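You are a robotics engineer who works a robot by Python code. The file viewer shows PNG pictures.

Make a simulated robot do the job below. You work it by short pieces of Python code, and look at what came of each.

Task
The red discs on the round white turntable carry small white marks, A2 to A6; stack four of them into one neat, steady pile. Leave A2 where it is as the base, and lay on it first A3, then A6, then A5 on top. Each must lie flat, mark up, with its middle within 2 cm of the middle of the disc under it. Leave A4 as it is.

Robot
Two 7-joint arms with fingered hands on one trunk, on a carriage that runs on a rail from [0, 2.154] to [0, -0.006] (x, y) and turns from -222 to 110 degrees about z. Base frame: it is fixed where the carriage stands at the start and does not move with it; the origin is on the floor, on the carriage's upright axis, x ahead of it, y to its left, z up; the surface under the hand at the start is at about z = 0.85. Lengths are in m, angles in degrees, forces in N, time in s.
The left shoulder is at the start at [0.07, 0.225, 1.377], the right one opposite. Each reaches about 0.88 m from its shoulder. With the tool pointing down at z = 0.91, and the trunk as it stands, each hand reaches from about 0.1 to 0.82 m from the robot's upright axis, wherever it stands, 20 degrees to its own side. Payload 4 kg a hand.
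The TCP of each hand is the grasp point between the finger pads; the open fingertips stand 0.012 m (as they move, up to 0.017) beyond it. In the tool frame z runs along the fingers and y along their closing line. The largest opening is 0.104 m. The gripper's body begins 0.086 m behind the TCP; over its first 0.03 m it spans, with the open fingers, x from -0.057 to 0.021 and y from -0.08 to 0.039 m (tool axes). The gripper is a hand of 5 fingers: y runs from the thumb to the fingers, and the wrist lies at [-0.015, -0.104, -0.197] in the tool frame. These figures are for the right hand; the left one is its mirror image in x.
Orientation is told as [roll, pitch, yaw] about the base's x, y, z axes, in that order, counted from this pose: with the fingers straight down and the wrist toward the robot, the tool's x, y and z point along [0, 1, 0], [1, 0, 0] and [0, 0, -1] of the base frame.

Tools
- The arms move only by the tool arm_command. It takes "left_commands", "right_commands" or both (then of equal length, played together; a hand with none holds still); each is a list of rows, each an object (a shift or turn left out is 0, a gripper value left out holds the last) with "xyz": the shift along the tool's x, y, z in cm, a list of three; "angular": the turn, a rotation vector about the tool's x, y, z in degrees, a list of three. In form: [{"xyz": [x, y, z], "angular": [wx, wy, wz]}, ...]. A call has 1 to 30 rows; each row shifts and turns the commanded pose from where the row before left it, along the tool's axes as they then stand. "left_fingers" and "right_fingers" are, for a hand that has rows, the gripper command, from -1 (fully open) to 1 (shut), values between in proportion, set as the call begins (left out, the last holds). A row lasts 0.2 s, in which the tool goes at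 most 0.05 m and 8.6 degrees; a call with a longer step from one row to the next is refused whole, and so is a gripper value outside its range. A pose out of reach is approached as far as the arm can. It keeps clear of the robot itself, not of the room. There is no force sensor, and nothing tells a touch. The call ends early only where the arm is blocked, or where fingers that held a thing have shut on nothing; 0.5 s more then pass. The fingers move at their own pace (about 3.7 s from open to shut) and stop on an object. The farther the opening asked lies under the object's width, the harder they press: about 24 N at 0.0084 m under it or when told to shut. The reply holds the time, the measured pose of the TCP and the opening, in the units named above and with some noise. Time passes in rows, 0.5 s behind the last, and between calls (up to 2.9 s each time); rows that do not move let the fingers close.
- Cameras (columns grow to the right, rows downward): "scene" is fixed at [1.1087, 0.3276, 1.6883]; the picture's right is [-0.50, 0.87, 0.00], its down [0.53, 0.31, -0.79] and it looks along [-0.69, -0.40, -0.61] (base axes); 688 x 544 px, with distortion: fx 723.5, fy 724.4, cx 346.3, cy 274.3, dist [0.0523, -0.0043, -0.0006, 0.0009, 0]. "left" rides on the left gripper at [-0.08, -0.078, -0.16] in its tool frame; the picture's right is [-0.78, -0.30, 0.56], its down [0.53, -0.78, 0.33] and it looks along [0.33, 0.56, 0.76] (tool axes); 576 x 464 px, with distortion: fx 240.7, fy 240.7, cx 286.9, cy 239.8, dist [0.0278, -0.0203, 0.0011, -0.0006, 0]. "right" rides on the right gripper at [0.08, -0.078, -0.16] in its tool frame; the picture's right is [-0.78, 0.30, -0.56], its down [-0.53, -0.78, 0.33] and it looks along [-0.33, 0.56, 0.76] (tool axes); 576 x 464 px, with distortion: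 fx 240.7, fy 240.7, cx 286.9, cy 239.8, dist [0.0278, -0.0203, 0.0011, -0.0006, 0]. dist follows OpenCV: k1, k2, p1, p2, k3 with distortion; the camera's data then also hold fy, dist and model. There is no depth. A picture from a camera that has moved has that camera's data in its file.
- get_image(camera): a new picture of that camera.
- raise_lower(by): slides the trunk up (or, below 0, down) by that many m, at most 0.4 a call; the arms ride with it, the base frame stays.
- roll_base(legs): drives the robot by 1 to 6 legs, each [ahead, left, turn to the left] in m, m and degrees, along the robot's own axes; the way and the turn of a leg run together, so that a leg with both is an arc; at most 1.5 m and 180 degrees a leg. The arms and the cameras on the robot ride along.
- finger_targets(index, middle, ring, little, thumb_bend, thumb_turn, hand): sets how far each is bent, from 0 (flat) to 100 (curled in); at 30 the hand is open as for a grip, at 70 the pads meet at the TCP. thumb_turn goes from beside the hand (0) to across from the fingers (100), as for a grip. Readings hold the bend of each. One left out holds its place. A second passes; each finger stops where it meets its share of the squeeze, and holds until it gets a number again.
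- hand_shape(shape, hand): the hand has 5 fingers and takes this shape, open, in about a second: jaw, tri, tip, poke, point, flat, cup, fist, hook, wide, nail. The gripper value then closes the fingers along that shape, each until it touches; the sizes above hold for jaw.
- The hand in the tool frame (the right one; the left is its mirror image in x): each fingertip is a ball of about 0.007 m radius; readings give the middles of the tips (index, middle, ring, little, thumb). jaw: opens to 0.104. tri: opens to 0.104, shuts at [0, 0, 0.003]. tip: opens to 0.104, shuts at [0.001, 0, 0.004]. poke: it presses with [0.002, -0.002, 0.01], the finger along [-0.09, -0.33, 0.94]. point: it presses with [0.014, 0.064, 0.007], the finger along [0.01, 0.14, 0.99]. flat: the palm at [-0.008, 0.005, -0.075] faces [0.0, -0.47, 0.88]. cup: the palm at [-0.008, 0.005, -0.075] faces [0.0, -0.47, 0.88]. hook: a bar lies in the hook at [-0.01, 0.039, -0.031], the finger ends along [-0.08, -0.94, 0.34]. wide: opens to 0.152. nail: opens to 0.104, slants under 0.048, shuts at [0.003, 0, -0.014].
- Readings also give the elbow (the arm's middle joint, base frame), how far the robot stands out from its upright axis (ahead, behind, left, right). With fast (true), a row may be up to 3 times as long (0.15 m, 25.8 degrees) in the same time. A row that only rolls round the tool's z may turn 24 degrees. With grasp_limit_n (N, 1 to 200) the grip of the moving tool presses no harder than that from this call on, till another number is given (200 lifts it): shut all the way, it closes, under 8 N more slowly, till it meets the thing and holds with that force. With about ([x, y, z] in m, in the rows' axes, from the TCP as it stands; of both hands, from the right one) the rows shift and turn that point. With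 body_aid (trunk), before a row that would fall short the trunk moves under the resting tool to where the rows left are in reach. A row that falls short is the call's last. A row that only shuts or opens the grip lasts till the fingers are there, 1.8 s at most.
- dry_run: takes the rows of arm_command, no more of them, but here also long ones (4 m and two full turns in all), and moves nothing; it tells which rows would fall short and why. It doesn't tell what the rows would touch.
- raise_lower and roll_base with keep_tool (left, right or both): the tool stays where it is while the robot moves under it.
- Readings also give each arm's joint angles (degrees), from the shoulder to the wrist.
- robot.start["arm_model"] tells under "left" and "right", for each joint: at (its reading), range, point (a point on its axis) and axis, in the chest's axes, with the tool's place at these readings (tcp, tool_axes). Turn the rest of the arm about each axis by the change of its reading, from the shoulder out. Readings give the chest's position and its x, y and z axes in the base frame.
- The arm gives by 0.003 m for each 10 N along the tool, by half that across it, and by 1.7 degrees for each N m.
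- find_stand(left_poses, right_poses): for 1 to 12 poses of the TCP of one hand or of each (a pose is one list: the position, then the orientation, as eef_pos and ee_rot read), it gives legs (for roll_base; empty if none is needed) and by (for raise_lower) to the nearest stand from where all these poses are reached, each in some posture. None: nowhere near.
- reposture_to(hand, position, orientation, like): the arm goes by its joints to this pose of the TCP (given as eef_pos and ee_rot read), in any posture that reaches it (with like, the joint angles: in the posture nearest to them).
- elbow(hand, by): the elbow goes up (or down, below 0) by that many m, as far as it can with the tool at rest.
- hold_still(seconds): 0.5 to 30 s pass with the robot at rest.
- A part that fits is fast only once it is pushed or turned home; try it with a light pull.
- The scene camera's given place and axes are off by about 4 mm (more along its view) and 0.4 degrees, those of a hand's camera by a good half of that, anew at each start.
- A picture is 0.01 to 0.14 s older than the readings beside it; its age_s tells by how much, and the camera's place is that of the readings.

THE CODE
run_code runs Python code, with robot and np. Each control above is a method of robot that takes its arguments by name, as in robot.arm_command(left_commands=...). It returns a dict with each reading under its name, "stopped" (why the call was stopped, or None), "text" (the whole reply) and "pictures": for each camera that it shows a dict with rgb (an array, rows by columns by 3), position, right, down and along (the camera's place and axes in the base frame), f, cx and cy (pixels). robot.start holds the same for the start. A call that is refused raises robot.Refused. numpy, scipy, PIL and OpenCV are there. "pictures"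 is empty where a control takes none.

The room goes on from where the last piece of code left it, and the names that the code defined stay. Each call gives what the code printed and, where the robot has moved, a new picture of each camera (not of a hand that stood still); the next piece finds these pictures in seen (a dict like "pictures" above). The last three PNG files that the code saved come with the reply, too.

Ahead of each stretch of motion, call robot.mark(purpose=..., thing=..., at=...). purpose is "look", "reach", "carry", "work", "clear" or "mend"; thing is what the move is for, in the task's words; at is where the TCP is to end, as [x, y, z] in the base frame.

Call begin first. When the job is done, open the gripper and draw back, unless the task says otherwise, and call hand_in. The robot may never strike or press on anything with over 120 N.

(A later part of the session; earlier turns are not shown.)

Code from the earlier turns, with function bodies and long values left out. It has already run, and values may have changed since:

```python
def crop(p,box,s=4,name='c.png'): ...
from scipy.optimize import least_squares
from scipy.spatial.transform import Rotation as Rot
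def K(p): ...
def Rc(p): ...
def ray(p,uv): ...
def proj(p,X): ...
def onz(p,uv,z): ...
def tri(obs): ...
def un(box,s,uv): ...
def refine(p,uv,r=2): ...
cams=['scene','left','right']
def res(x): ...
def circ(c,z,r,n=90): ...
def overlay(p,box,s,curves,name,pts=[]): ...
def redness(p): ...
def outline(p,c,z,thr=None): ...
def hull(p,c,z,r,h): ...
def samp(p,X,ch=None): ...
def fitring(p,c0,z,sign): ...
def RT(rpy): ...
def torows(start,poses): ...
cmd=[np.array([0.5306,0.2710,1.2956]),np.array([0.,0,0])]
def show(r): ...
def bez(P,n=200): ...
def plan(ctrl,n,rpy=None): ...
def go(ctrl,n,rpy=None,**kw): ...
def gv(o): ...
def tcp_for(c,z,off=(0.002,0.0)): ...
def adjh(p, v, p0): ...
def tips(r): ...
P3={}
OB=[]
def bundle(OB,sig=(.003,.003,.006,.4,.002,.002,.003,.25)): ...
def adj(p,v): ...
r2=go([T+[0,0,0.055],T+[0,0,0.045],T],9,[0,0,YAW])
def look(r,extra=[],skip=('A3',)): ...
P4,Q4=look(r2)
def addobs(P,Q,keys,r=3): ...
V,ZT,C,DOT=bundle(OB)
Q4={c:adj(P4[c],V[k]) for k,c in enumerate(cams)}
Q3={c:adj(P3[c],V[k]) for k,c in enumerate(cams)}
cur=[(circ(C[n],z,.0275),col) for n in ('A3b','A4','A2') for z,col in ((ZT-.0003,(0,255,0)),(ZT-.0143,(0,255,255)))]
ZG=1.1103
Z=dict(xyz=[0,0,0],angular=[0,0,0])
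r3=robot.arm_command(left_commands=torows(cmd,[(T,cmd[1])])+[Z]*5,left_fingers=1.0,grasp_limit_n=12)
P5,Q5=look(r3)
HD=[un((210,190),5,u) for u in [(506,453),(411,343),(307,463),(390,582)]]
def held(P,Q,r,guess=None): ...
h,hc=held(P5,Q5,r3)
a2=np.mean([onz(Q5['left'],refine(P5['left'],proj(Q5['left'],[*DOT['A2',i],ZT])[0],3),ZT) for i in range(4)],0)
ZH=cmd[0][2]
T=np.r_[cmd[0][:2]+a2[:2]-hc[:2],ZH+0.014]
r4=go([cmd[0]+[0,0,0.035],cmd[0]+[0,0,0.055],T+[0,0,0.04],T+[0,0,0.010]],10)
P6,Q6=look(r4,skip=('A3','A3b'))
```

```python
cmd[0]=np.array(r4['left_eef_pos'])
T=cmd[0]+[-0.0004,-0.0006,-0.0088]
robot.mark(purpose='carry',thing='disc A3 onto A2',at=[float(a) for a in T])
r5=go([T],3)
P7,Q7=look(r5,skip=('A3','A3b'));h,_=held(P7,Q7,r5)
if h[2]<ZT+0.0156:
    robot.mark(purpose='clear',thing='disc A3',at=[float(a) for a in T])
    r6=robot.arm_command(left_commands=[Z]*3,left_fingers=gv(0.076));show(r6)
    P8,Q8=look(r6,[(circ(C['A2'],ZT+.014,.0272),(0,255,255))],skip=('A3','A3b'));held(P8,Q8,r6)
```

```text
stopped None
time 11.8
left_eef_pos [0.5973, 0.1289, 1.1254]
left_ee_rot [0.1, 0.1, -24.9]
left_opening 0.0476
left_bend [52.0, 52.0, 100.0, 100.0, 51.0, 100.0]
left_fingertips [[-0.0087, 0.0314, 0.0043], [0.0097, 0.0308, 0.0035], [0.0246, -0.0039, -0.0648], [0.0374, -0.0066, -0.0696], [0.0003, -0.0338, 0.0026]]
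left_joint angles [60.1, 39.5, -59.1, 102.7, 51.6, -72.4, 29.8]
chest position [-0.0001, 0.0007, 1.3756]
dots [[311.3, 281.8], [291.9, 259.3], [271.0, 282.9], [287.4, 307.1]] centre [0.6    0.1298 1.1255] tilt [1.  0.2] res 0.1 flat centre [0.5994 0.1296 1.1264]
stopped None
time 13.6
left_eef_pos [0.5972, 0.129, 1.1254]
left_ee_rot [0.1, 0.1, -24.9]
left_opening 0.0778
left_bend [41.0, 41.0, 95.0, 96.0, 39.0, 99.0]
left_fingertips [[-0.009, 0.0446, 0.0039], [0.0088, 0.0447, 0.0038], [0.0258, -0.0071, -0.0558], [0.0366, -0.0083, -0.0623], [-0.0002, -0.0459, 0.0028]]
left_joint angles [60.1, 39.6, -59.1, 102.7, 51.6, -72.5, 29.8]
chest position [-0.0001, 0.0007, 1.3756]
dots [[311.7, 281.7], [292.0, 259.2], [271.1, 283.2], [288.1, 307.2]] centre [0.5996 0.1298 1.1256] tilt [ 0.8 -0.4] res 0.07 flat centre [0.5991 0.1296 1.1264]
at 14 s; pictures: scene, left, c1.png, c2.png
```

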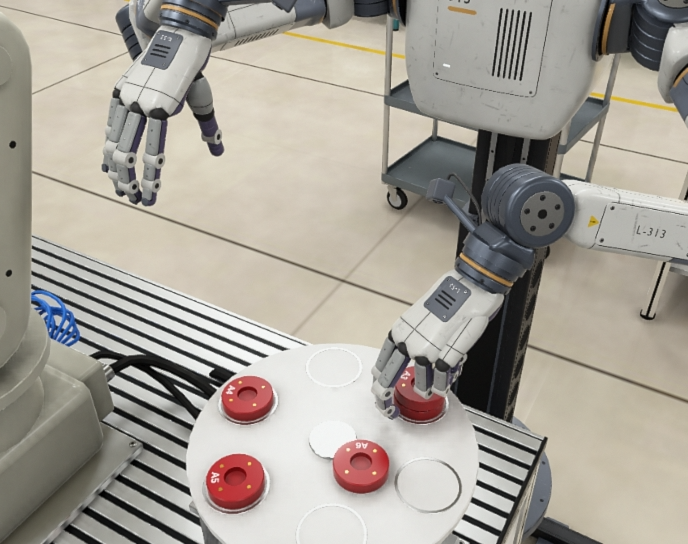

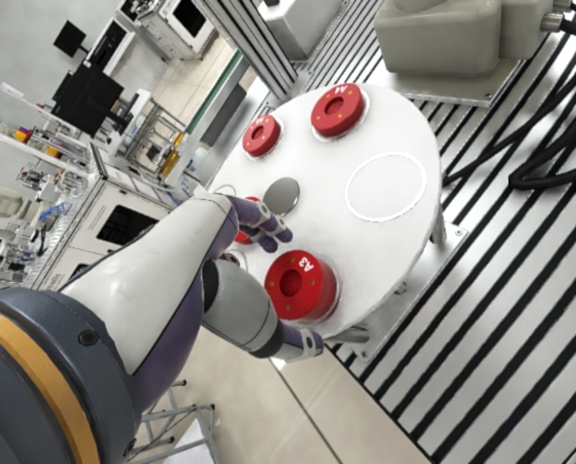

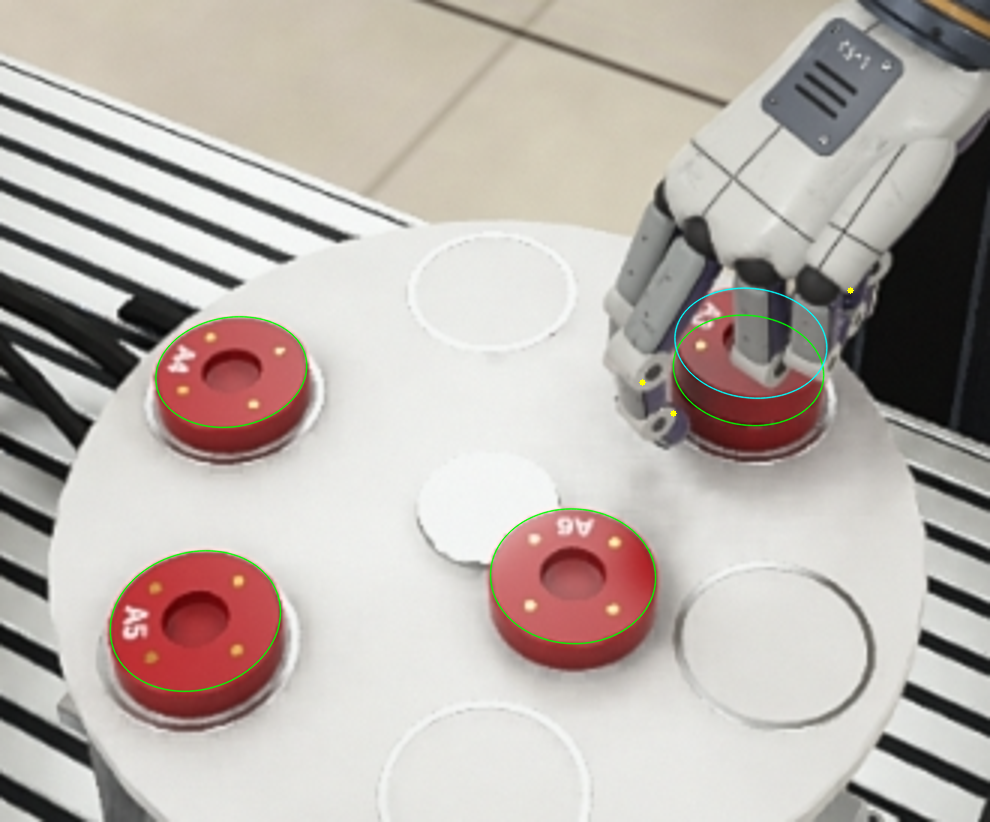

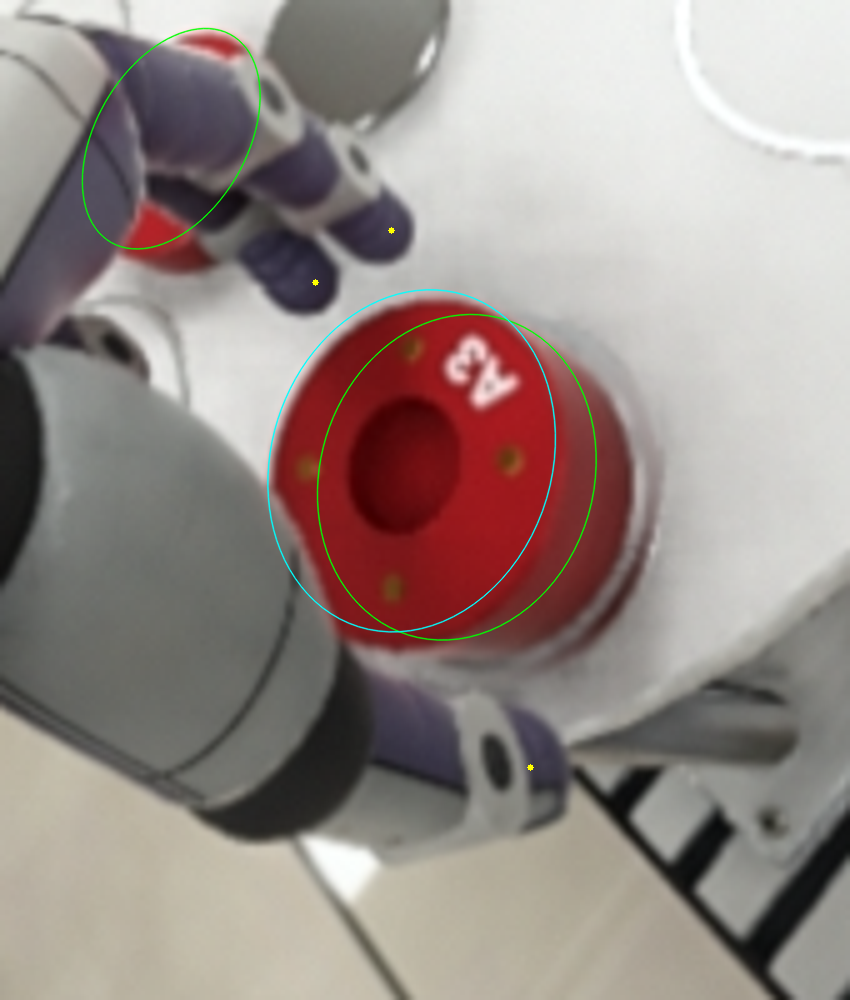

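```python
OFF=np.array([-0.0035,0.0005]);ZG=1.1108
cmd[0]=np.array(r6['left_eef_pos']);PILE=cmd[0].copy()
T=np.r_[C['A6']+OFF,ZG]
ctrl=[cmd[0]+[0,0,0.045],cmd[0]+[0,0,0.06],T+[0,0,0.075],T+[0,0,0.028]]
print(np.array([p for p,_ in plan(ctrl,10)]))
robot.mark(purpose='reach',thing='disc A6',at=[float(a) for a in T])
r7=go(ctrl,10)
P9,Q9=look(r7,[(circ(C['A2'],ZT+.014,.0272),(0,255,255))],skip=('A3','A3b'))
```

```text
[[0.5972 0.129  1.1294]
 [0.5976 0.129  1.1411]
 [0.6021 0.1285 1.1585]
 [0.6197 0.1268 1.1722]
 [0.6446 0.1244 1.1758]
 [0.6697 0.1219 1.1729]
 [0.691  0.1198 1.1651]
 [0.7047 0.1185 1.1535]
 [0.7092 0.1181 1.1428]
 [0.7095 0.118  1.1388]]
stopped None
time 16.0
left_eef_pos [0.7089, 0.1182, 1.1393]
left_ee_rot [0.1, 0.3, -25.1]
left_opening 0.0778
left_bend [41.0, 41.0, 95.0, 96.0, 39.0, 99.0]
left_fingertips [[-0.009, 0.0446, 0.0039], [0.0088, 0.0447, 0.0038], [0.0256, -0.0066, -0.0549], [0.0366, -0.0083, -0.0623], [-0.0002, -0.0459, 0.0028]]
left_joint angles [68.1, 25.5, -58.1, 72.9, 55.1, -68.1, 14.3]
chest position [-0.0001, 0.0008, 1.3756]
at 16 s; pictures: scene, left, c1.png, c2.png
```

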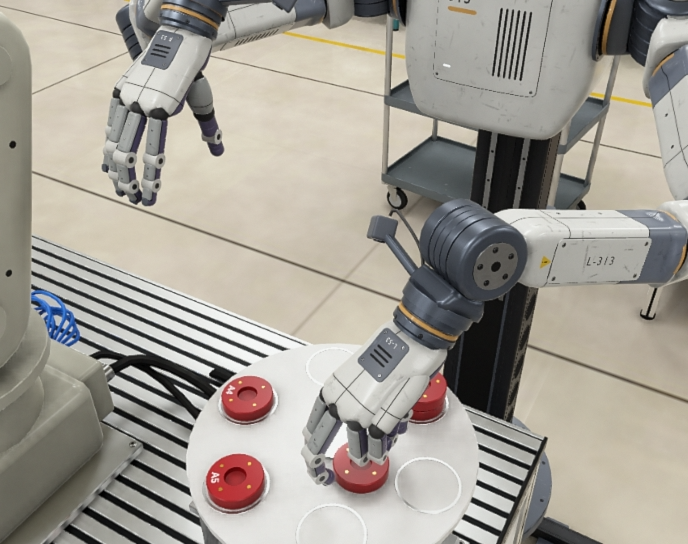

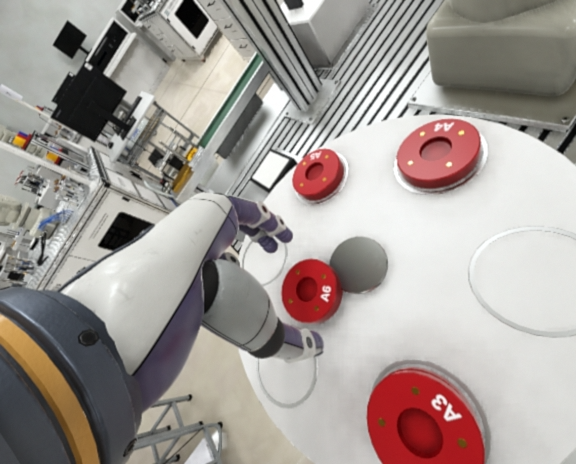

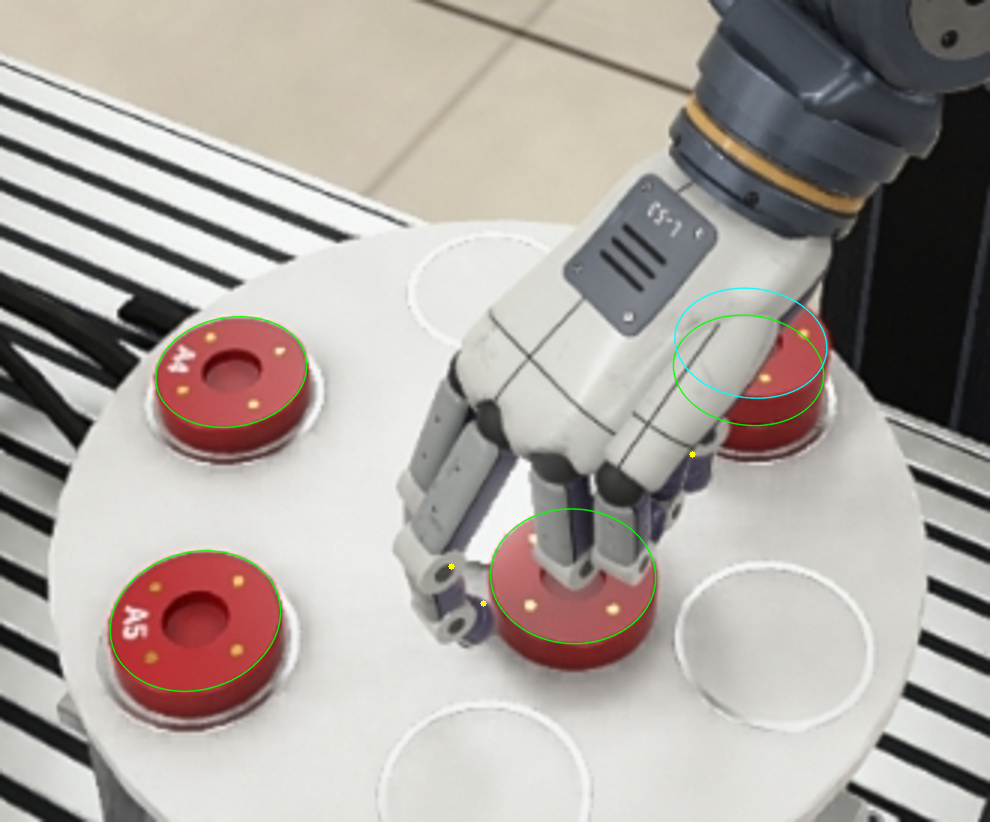

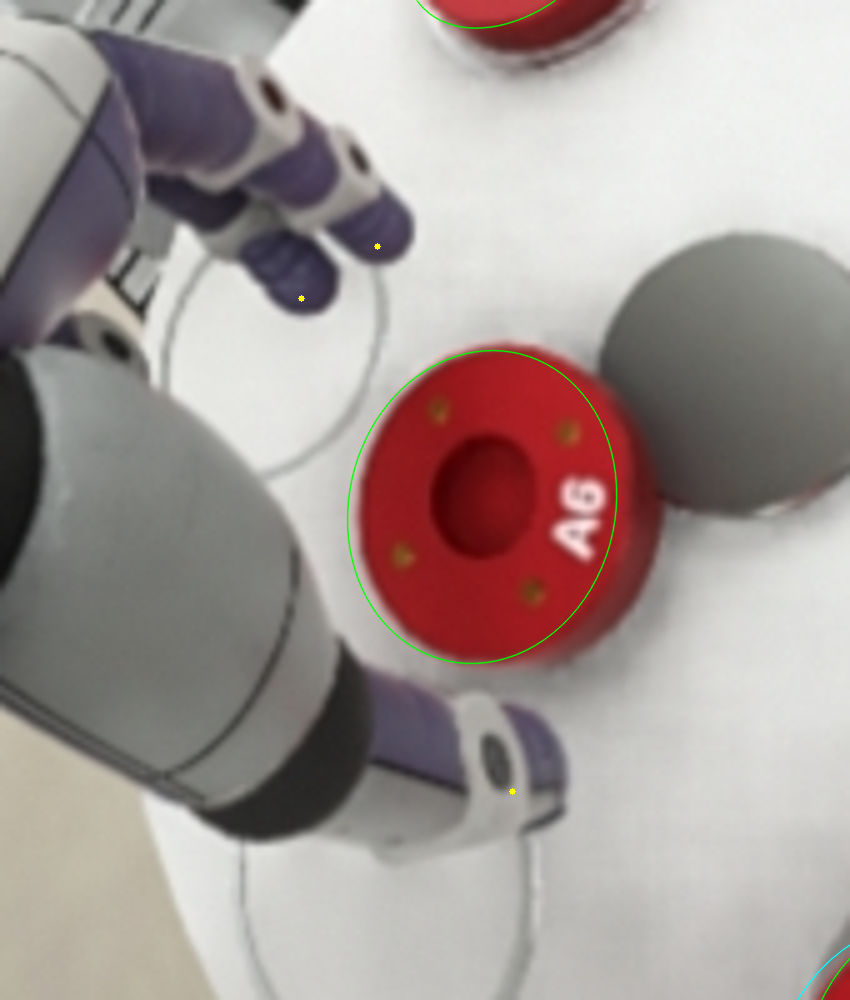

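```python
robot.mark(purpose='reach',thing='disc A6',at=[float(a) for a in T])
r8=go([T],4)
r9=robot.arm_command(left_commands=[Z]*3,left_fingers=1.0,grasp_limit_n=12);show(r9)
P10,Q10=look(r9,skip=('A3','A3b'))
```

```text
stopped None
time 17.1
left_eef_pos [0.709, 0.1165, 1.112]
left_ee_rot [0.1, 0.2, -24.9]
left_opening 0.0778
left_bend [41.0, 41.0, 95.0, 96.0, 39.0, 99.0]
left_fingertips [[-0.009, 0.0446, 0.0039], [0.0088, 0.0447, 0.0038], [0.0256, -0.0066, -0.0549], [0.0366, -0.0083, -0.0623], [-0.0002, -0.0459, 0.0028]]
left_joint angles [66.4, 25.7, -60.1, 72.1, 54.7, -64.6, 14.6]
chest position [-0.0003, 0.0008, 1.3763]
stopped None
time 19.6
left_eef_pos [0.7088, 0.1162, 1.1121]
left_ee_rot [0.0, 0.1, -24.9]
left_opening 0.0466
left_bend [52.0, 53.0, 100.0, 100.0, 52.0, 100.0]
left_fingertips [[-0.0094, 0.03, 0.0035], [0.0092, 0.0297, 0.0032], [0.0244, -0.006, -0.0631], [0.0354, -0.0067, -0.0691], [-0.0005, -0.0352, 0.0033]]
left_joint angles [66.3, 25.8, -60.0, 72.2, 54.6, -64.5, 14.7]
chest position [-0.0004, 0.0006, 1.3762]
at 20 s; pictures: scene, left, c1.png, c2.png
```

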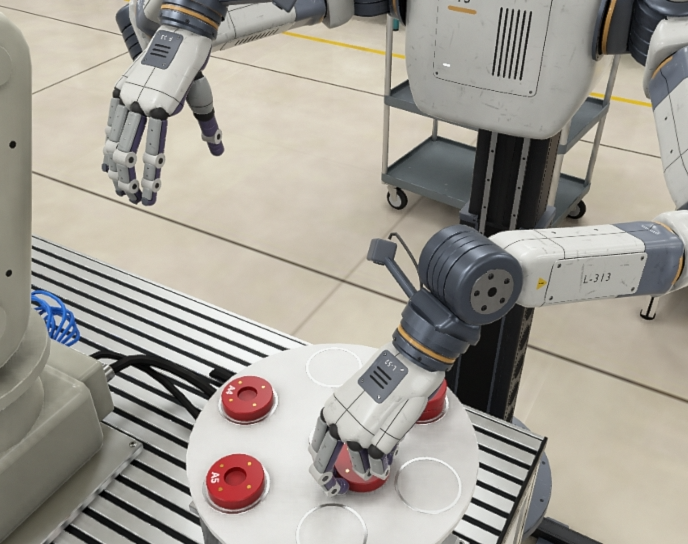

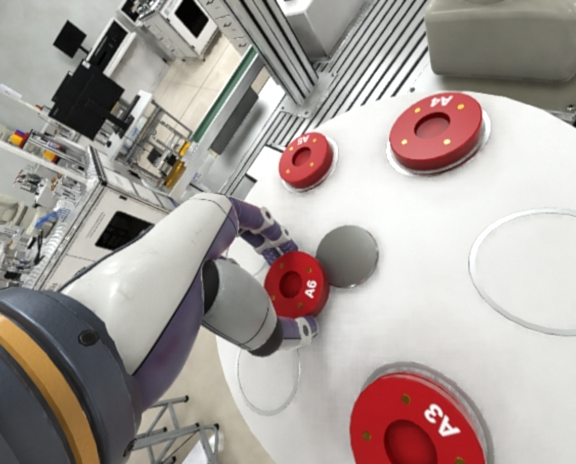

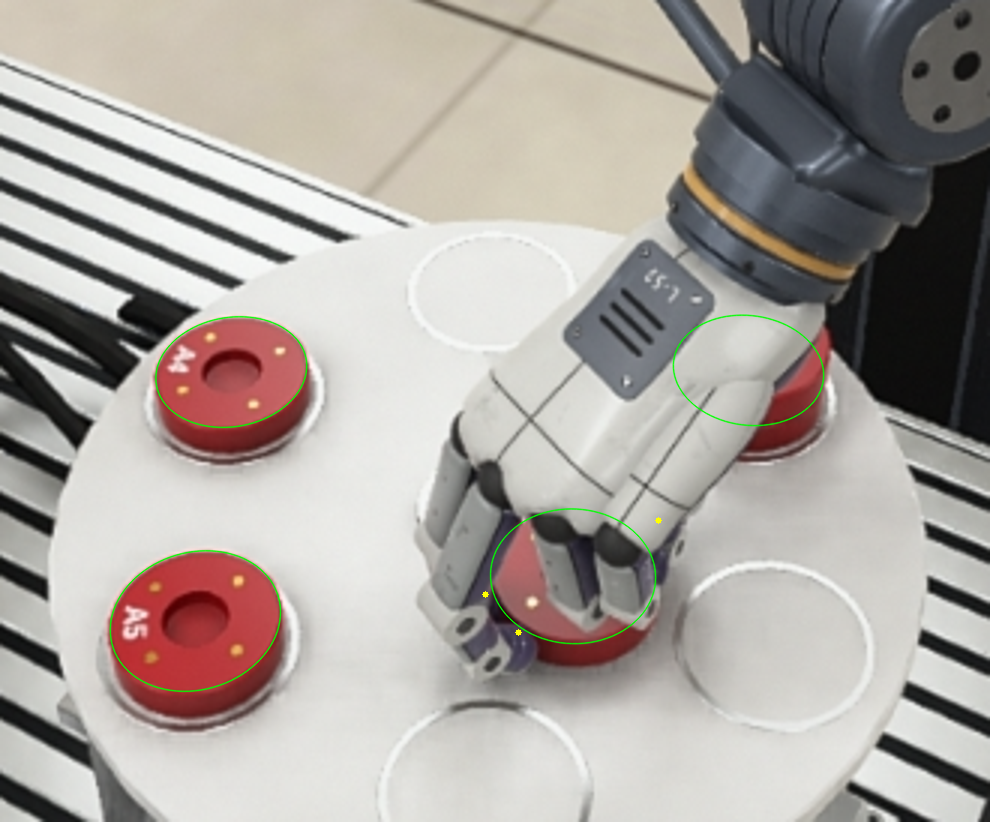

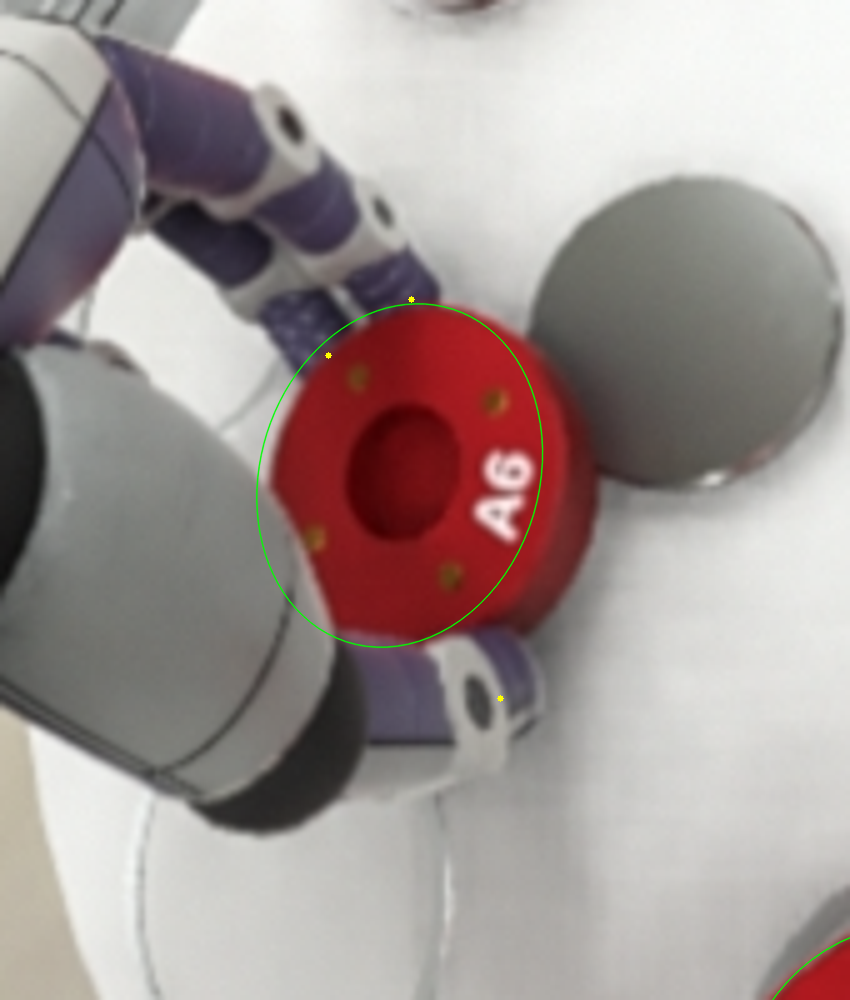

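```python
HD=[un((210,190),5,u) for u in [(495,401),(358,378),(315,539),(451,577)]]
held(P10,Q10,r9)
cmd[0]=np.array(r9['left_eef_pos']);ZH=cmd[0][2]
T=np.r_[PILE[:2]+[0.001,-0.0015],ZH+0.028]
ctrl=[cmd[0]+[0,0,0.045],cmd[0]+[0,0,0.07],T+[0,0,0.045],T+[0,0,0.009]]
robot.mark(purpose='carry',thing='disc A6 onto A3',at=[float(a) for a in T])
r10=go(ctrl,11)
P11,Q11=look(r10,[(circ(C['A2'],ZT+.014,.0272),(0,255,255))],skip=('A3','A3b','A6'));held(P11,Q11,r10)
```

```text
dots [[308.8, 269.9], [281.1, 265.1], [272.5, 297.2], [299.6, 304.7]] centre [0.7112 0.1168 1.1112] tilt [ 1.3 -0.1] res 0.15 flat centre [0.7099 0.1163 1.1131]
stopped None
time 22.2
left_eef_pos [0.5981, 0.1292, 1.1492]
left_ee_rot [0.1, 0.2, -24.9]
left_opening 0.0467
left_bend [52.0, 53.0, 100.0, 100.0, 52.0, 100.0]
left_fingertips [[-0.0093, 0.029, 0.0039], [0.0092, 0.0297, 0.0032], [0.0251, -0.0037, -0.0652], [0.0367, -0.0054, -0.0703], [-0.0005, -0.0352, 0.0033]]
left_joint angles [61.6, 38.9, -57.0, 102.9, 53.0, -75.4, 29.2]
chest position [0.0, 0.0007, 1.3762]
dots [[308.7, 270.3], [281.1, 265.6], [272.2, 297.3], [299.6, 305.1]] centre [0.6018 0.1301 1.1464] tilt [ 2.2 -0.3] res 0.09 flat centre [0.5993 0.1292 1.1502]
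at 22 s; pictures: scene, left, c1.png, c2.png
```

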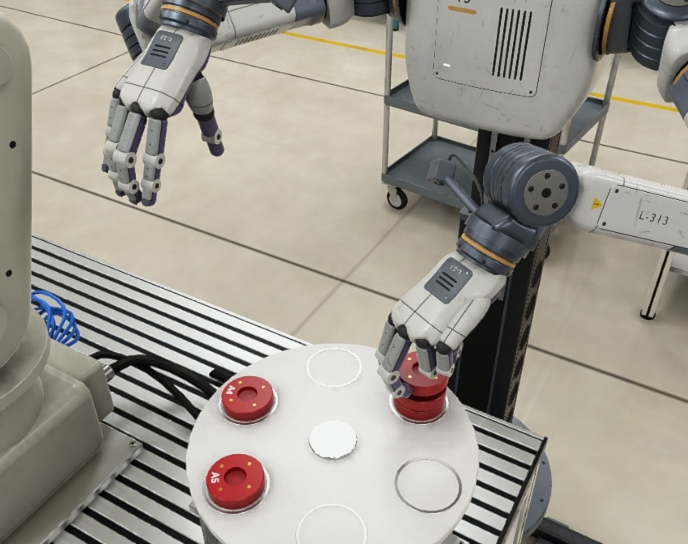

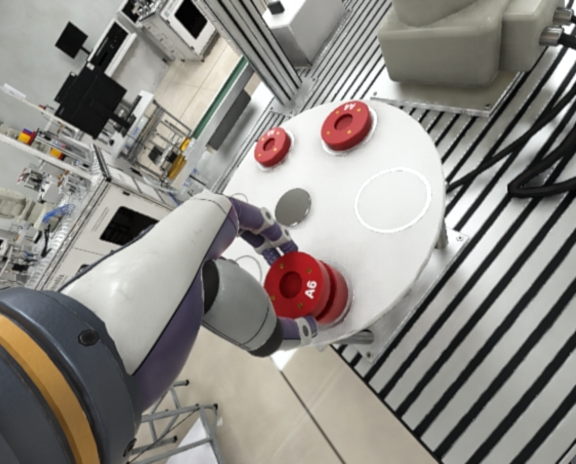

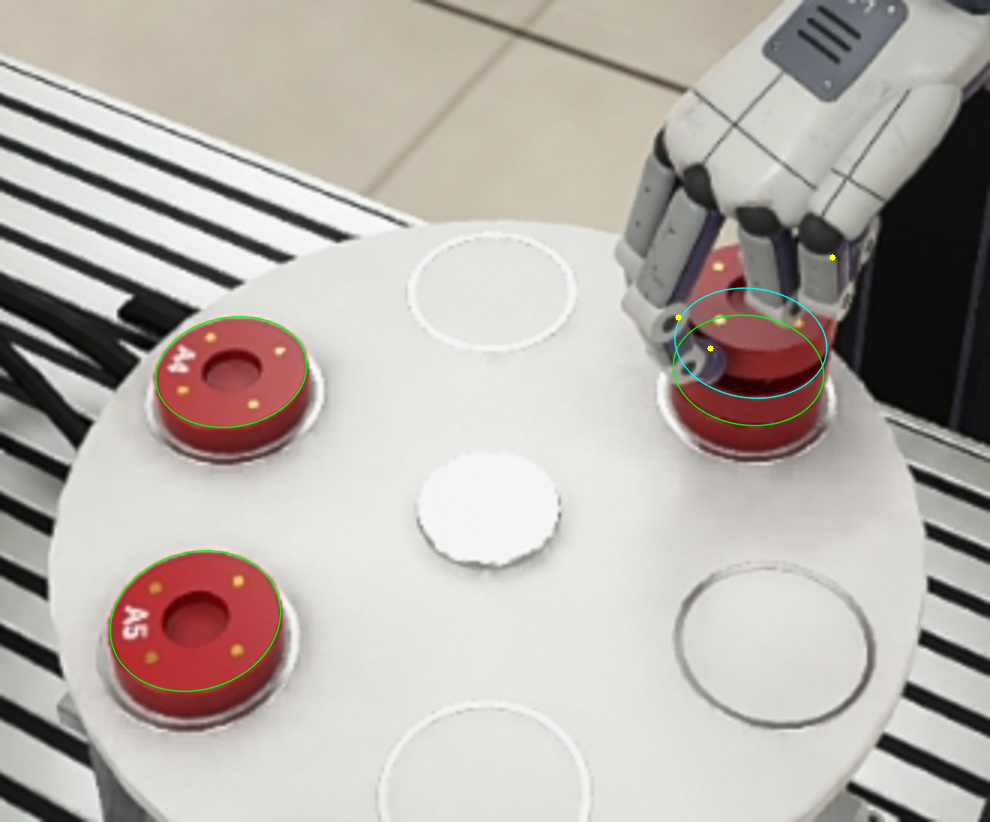

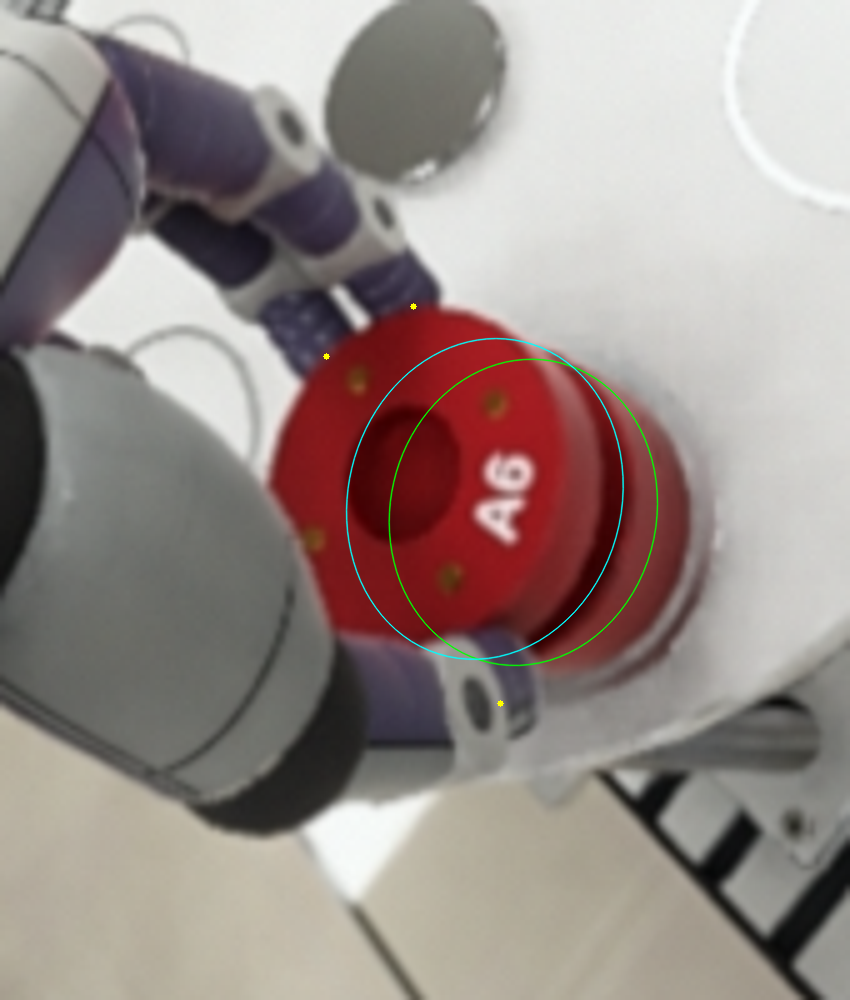

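```python
cmd[0]=np.array(r10['left_eef_pos'])
T=cmd[0]+[0.0004,-0.0008,-0.0096]
robot.mark(purpose='carry',thing='disc A6 onto A3',at=[float(a) for a in T])
r11=go([T],3)
if r11['left_eef_pos'][2]<ZH+0.0295:
    robot.mark(purpose='clear',thing='disc A6',at=[float(a) for a in T])
    r12=robot.arm_command(left_commands=[Z]*2,left_fingers=gv(0.076));show(r12)
    P12,Q12=look(r12,[(circ(C['A2'],ZT+.028,.0272),(0,255,255))],skip=('A3','A3b','A6'));held(P12,Q12,r12)
    cmd[0]=np.array(r12['left_eef_pos'])
    T=np.r_[C['A5']+OFF,ZG]
    ctrl=[cmd[0]+[0,0,0.05],cmd[0]+[0,0,0.065],T+[0,0,0.085],T+[0,0,0.028]]
    ps=plan(ctrl,12);print(np.array([p for p,_ in ps]))
    print(robot.dry_run(left_commands=torows(cmd,ps+[(T,cmd[1])]))['text'])
```

```text
stopped None
time 22.9
left_eef_pos [0.5989, 0.1276, 1.1405]
left_ee_rot [0.1, 0.3, -24.9]
left_opening 0.0467
left_bend [53.0, 54.0, 100.0, 100.0, 53.0, 100.0]
left_fingertips [[-0.0093, 0.029, 0.0039], [0.0092, 0.0297, 0.0032], [0.0251, -0.0037, -0.0652], [0.0367, -0.0054, -0.0703], [0.0007, -0.0351, 0.0028]]
left_joint angles [61.3, 39.1, -58.4, 102.5, 52.5, -73.9, 29.5]
chest position [-0.0001, 0.0007, 1.3765]
stopped None
time 24.6
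left_eef_pos [0.5988, 0.128, 1.1393]
left_ee_rot [0.1, 0.3, -24.9]
left_opening 0.0749
left_bend [41.0, 41.0, 95.0, 96.0, 42.0, 99.0]
left_fingertips [[-0.0074, 0.0459, 0.0036], [0.0091, 0.0458, 0.0041], [0.0244, -0.0055, -0.0555], [0.036, -0.0078, -0.0615], [0.0013, -0.0461, 0.0026]]
left_joint angles [61.2, 39.0, -58.4, 102.5, 52.5, -73.8, 29.5]
chest position [-0.0001, 0.0007, 1.3765]
dots [[307.6, 270.9], [280.7, 265.4], [271.2, 297.6], [298.5, 306.5]] centre [0.6009 0.1293 1.1407] tilt [-0.3  0.4] res 0.08 flat centre [0.6011 0.1294 1.1403]
[[0.5988 0.128  1.1438]
 [0.5995 0.1276 1.1571]
 [0.6072 0.1232 1.1757]
 [0.6287 0.1108 1.1869]
 [0.6562 0.095  1.1902]
 [0.686  0.0779 1.1891]
 [0.7155 0.061  1.1845]
 [0.7425 0.0455 1.1771]
 [0.7646 0.0327 1.167 ]
 [0.7794 0.0243 1.1547]
 [0.785  0.0211 1.1433]
 [0.7854 0.0208 1.1388]]
every row is in reach
left fingertips at the last pose, as now bent (base frame): [[0.823, -0.005, 1.106], [0.83, 0.01, 1.106], [0.791, 0.046, 1.166], [0.793, 0.057, 1.172], [0.744, 0.042, 1.107]]
at 25 s; pictures: scene, left, c1.png, c2.png
```

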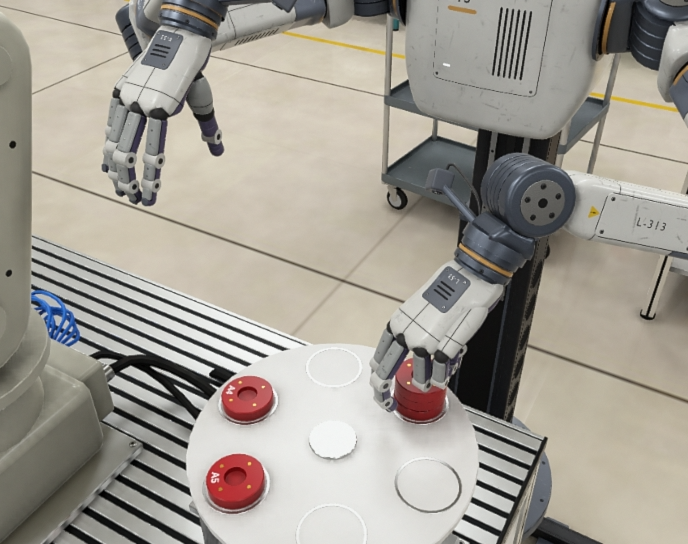

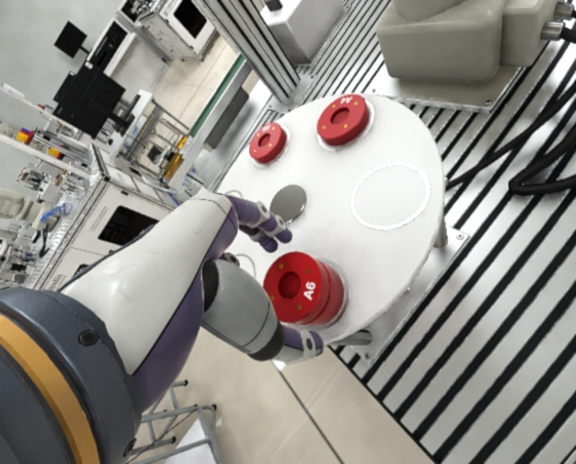

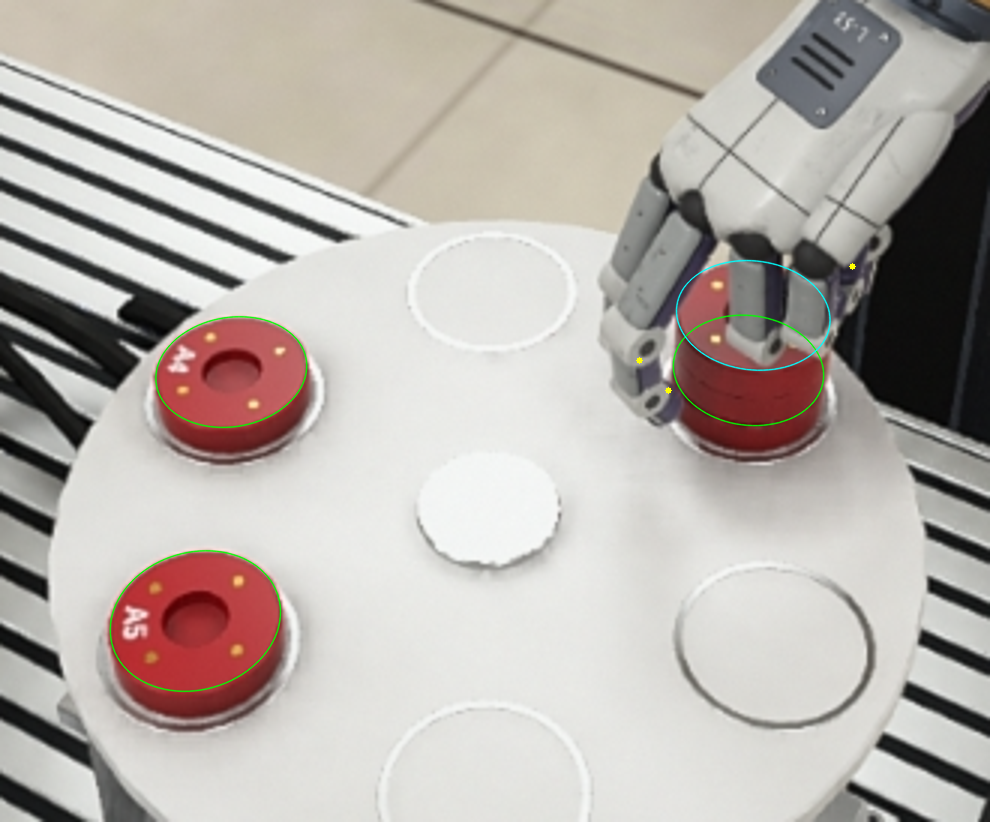

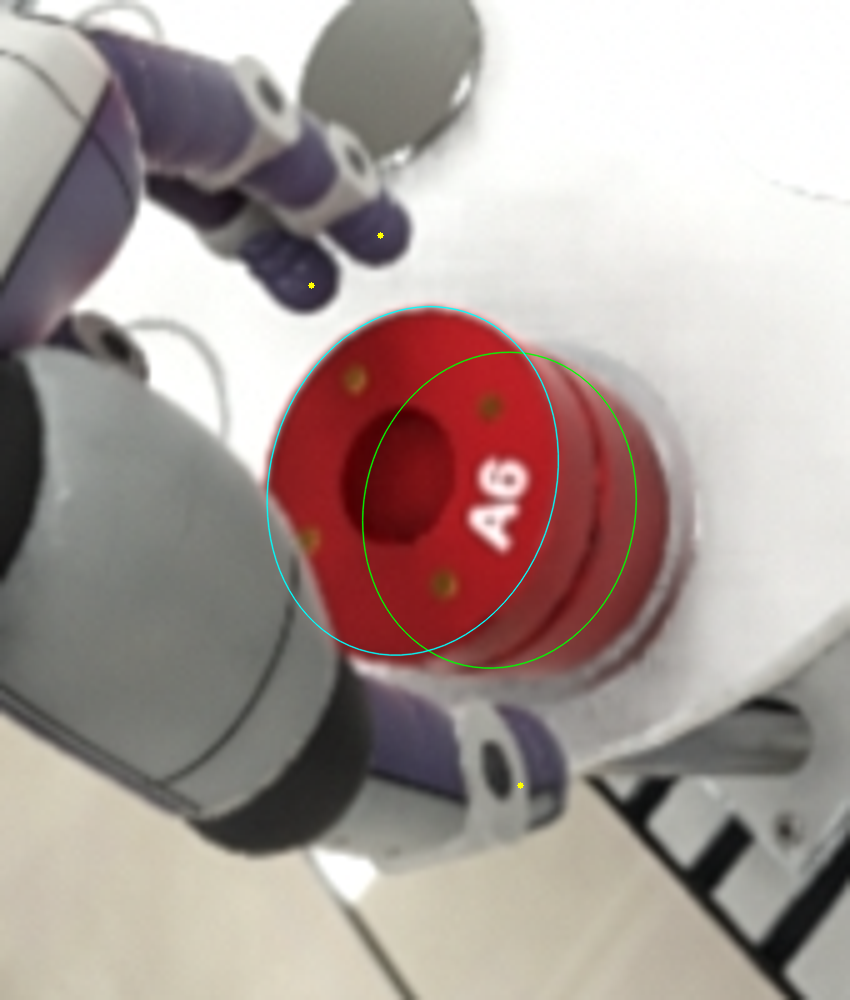

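```python
robot.mark(purpose='reach',thing='disc A5',at=[float(a) for a in T])
r13=go(ctrl,12)
P13,Q13=look(r13,[(circ(C['A2'],ZT+.028,.0272),(0,255,255))],skip=('A3','A3b','A6'))
```

```text
stopped None
time 27.5
left_eef_pos [0.7861, 0.0215, 1.1402]
left_ee_rot [0.0, 0.0, -25.0]
left_opening 0.0749
left_bend [41.0, 41.0, 95.0, 96.0, 42.0, 99.0]
left_fingertips [[-0.0074, 0.0459, 0.0036], [0.0091, 0.0458, 0.0041], [0.0238, -0.0071, -0.0553], [0.036, -0.0078, -0.0615], [0.0001, -0.0461, 0.0034]]
left_joint angles [77.8, 0.1, -57.8, 32.0, 55.0, -58.6, 2.0]
chest position [-0.0001, 0.0009, 1.3765]
at 27 s; pictures: scene, left, c1.png, c2.png
```

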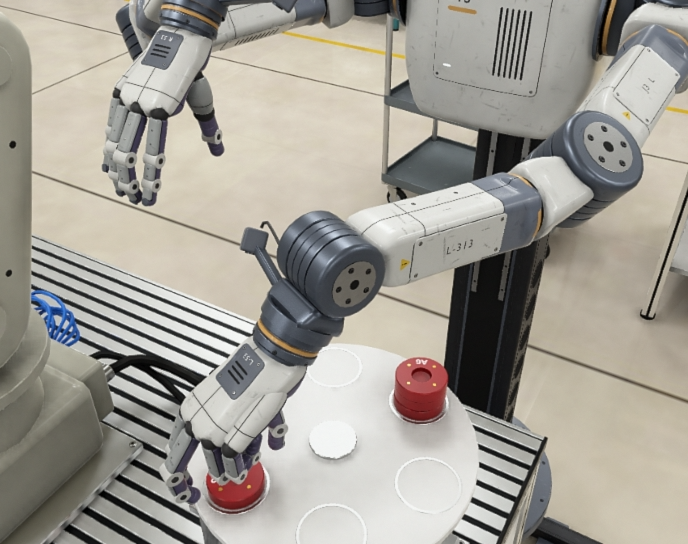

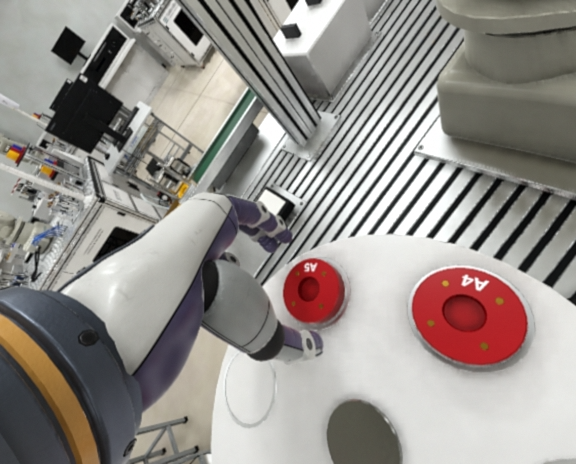

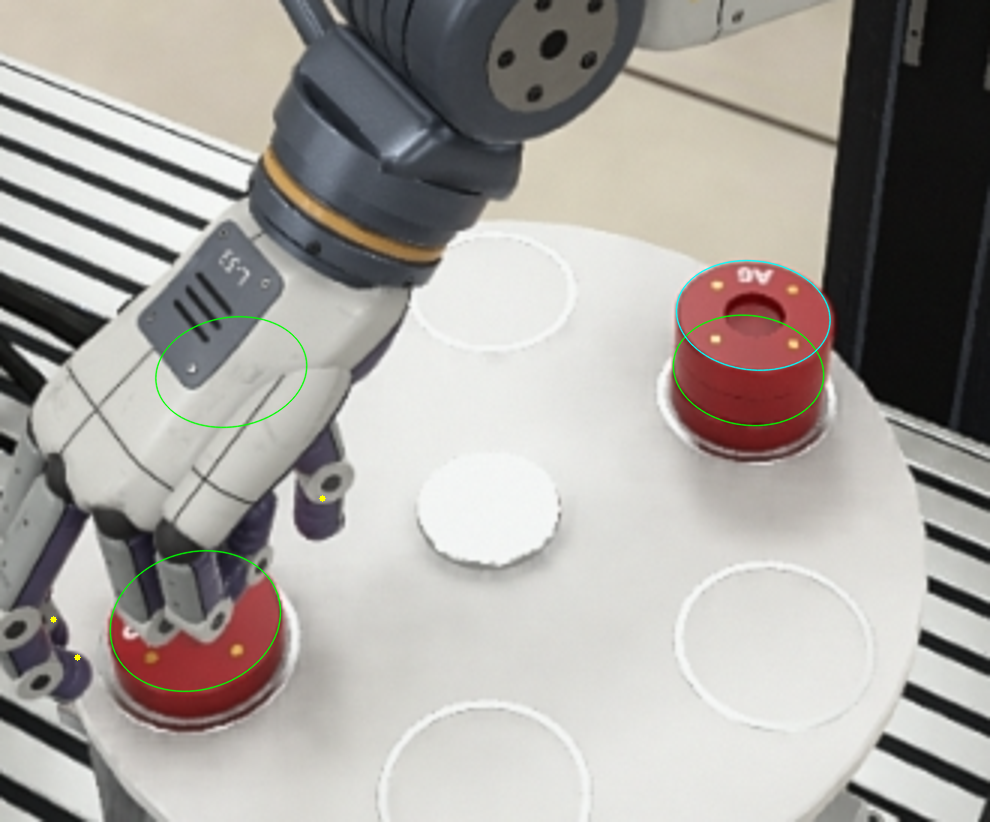

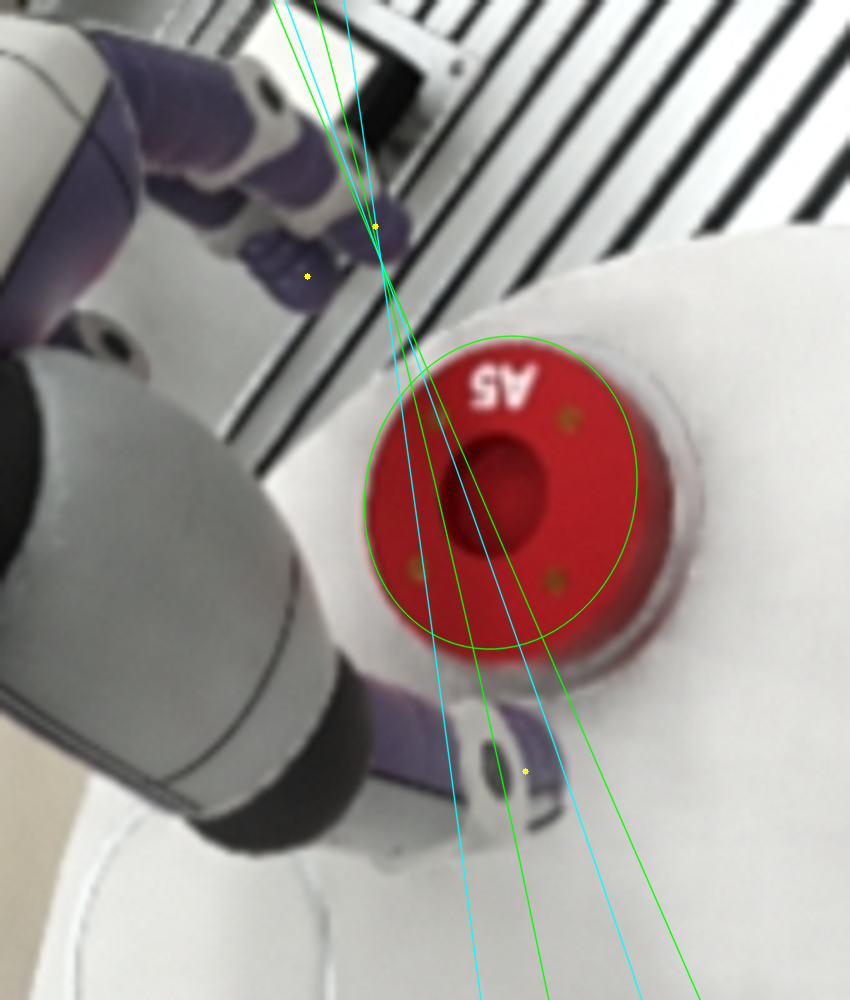

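```python
cmd[0]=np.array(r13['left_eef_pos']);T=np.array([0.7850,0.0205,1.1106])
robot.mark(purpose='reach',thing='disc A5',at=[float(a) for a in T])
r14=go([T],4)
r15=robot.arm_command(left_commands=[Z]*2,left_fingers=1.0,grasp_limit_n=12);show(r15)
P15,Q15=look(r15,skip=('A3','A3b','A6','A2'))
```

```text
stopped None
time 28.7
left_eef_pos [0.7836, 0.0194, 1.1107]
left_ee_rot [0.1, 0.1, -25.1]
left_opening 0.0749
left_bend [41.0, 41.0, 95.0, 96.0, 42.0, 99.0]
left_fingertips [[-0.0074, 0.0459, 0.0036], [0.0091, 0.0458, 0.0041], [0.0238, -0.0071, -0.0553], [0.036, -0.0078, -0.0615], [0.0006, -0.0463, 0.0031]]
left_joint angles [75.6, -0.7, -57.8, 30.5, 54.2, -56.0, 1.3]
chest position [-0.0015, 0.0005, 1.3768]
stopped None
time 31.3
left_eef_pos [0.7853, 0.0187, 1.1108]
left_ee_rot [0.1, -0.2, -25.1]
left_opening 0.0527
left_bend [49.0, 45.0, 100.0, 100.0, 53.0, 100.0]
left_fingertips [[-0.0088, 0.0338, 0.0037], [0.0089, 0.0406, 0.0039], [0.0244, -0.0067, -0.0616], [0.0363, -0.0078, -0.0681], [0.0002, -0.0295, 0.0035]]
left_joint angles [75.7, -0.8, -57.7, 30.5, 54.2, -55.9, 1.2]
chest position [-0.0002, 0.0005, 1.3767]
at 31 s; pictures: scene, left, c1.png, c2.png
```

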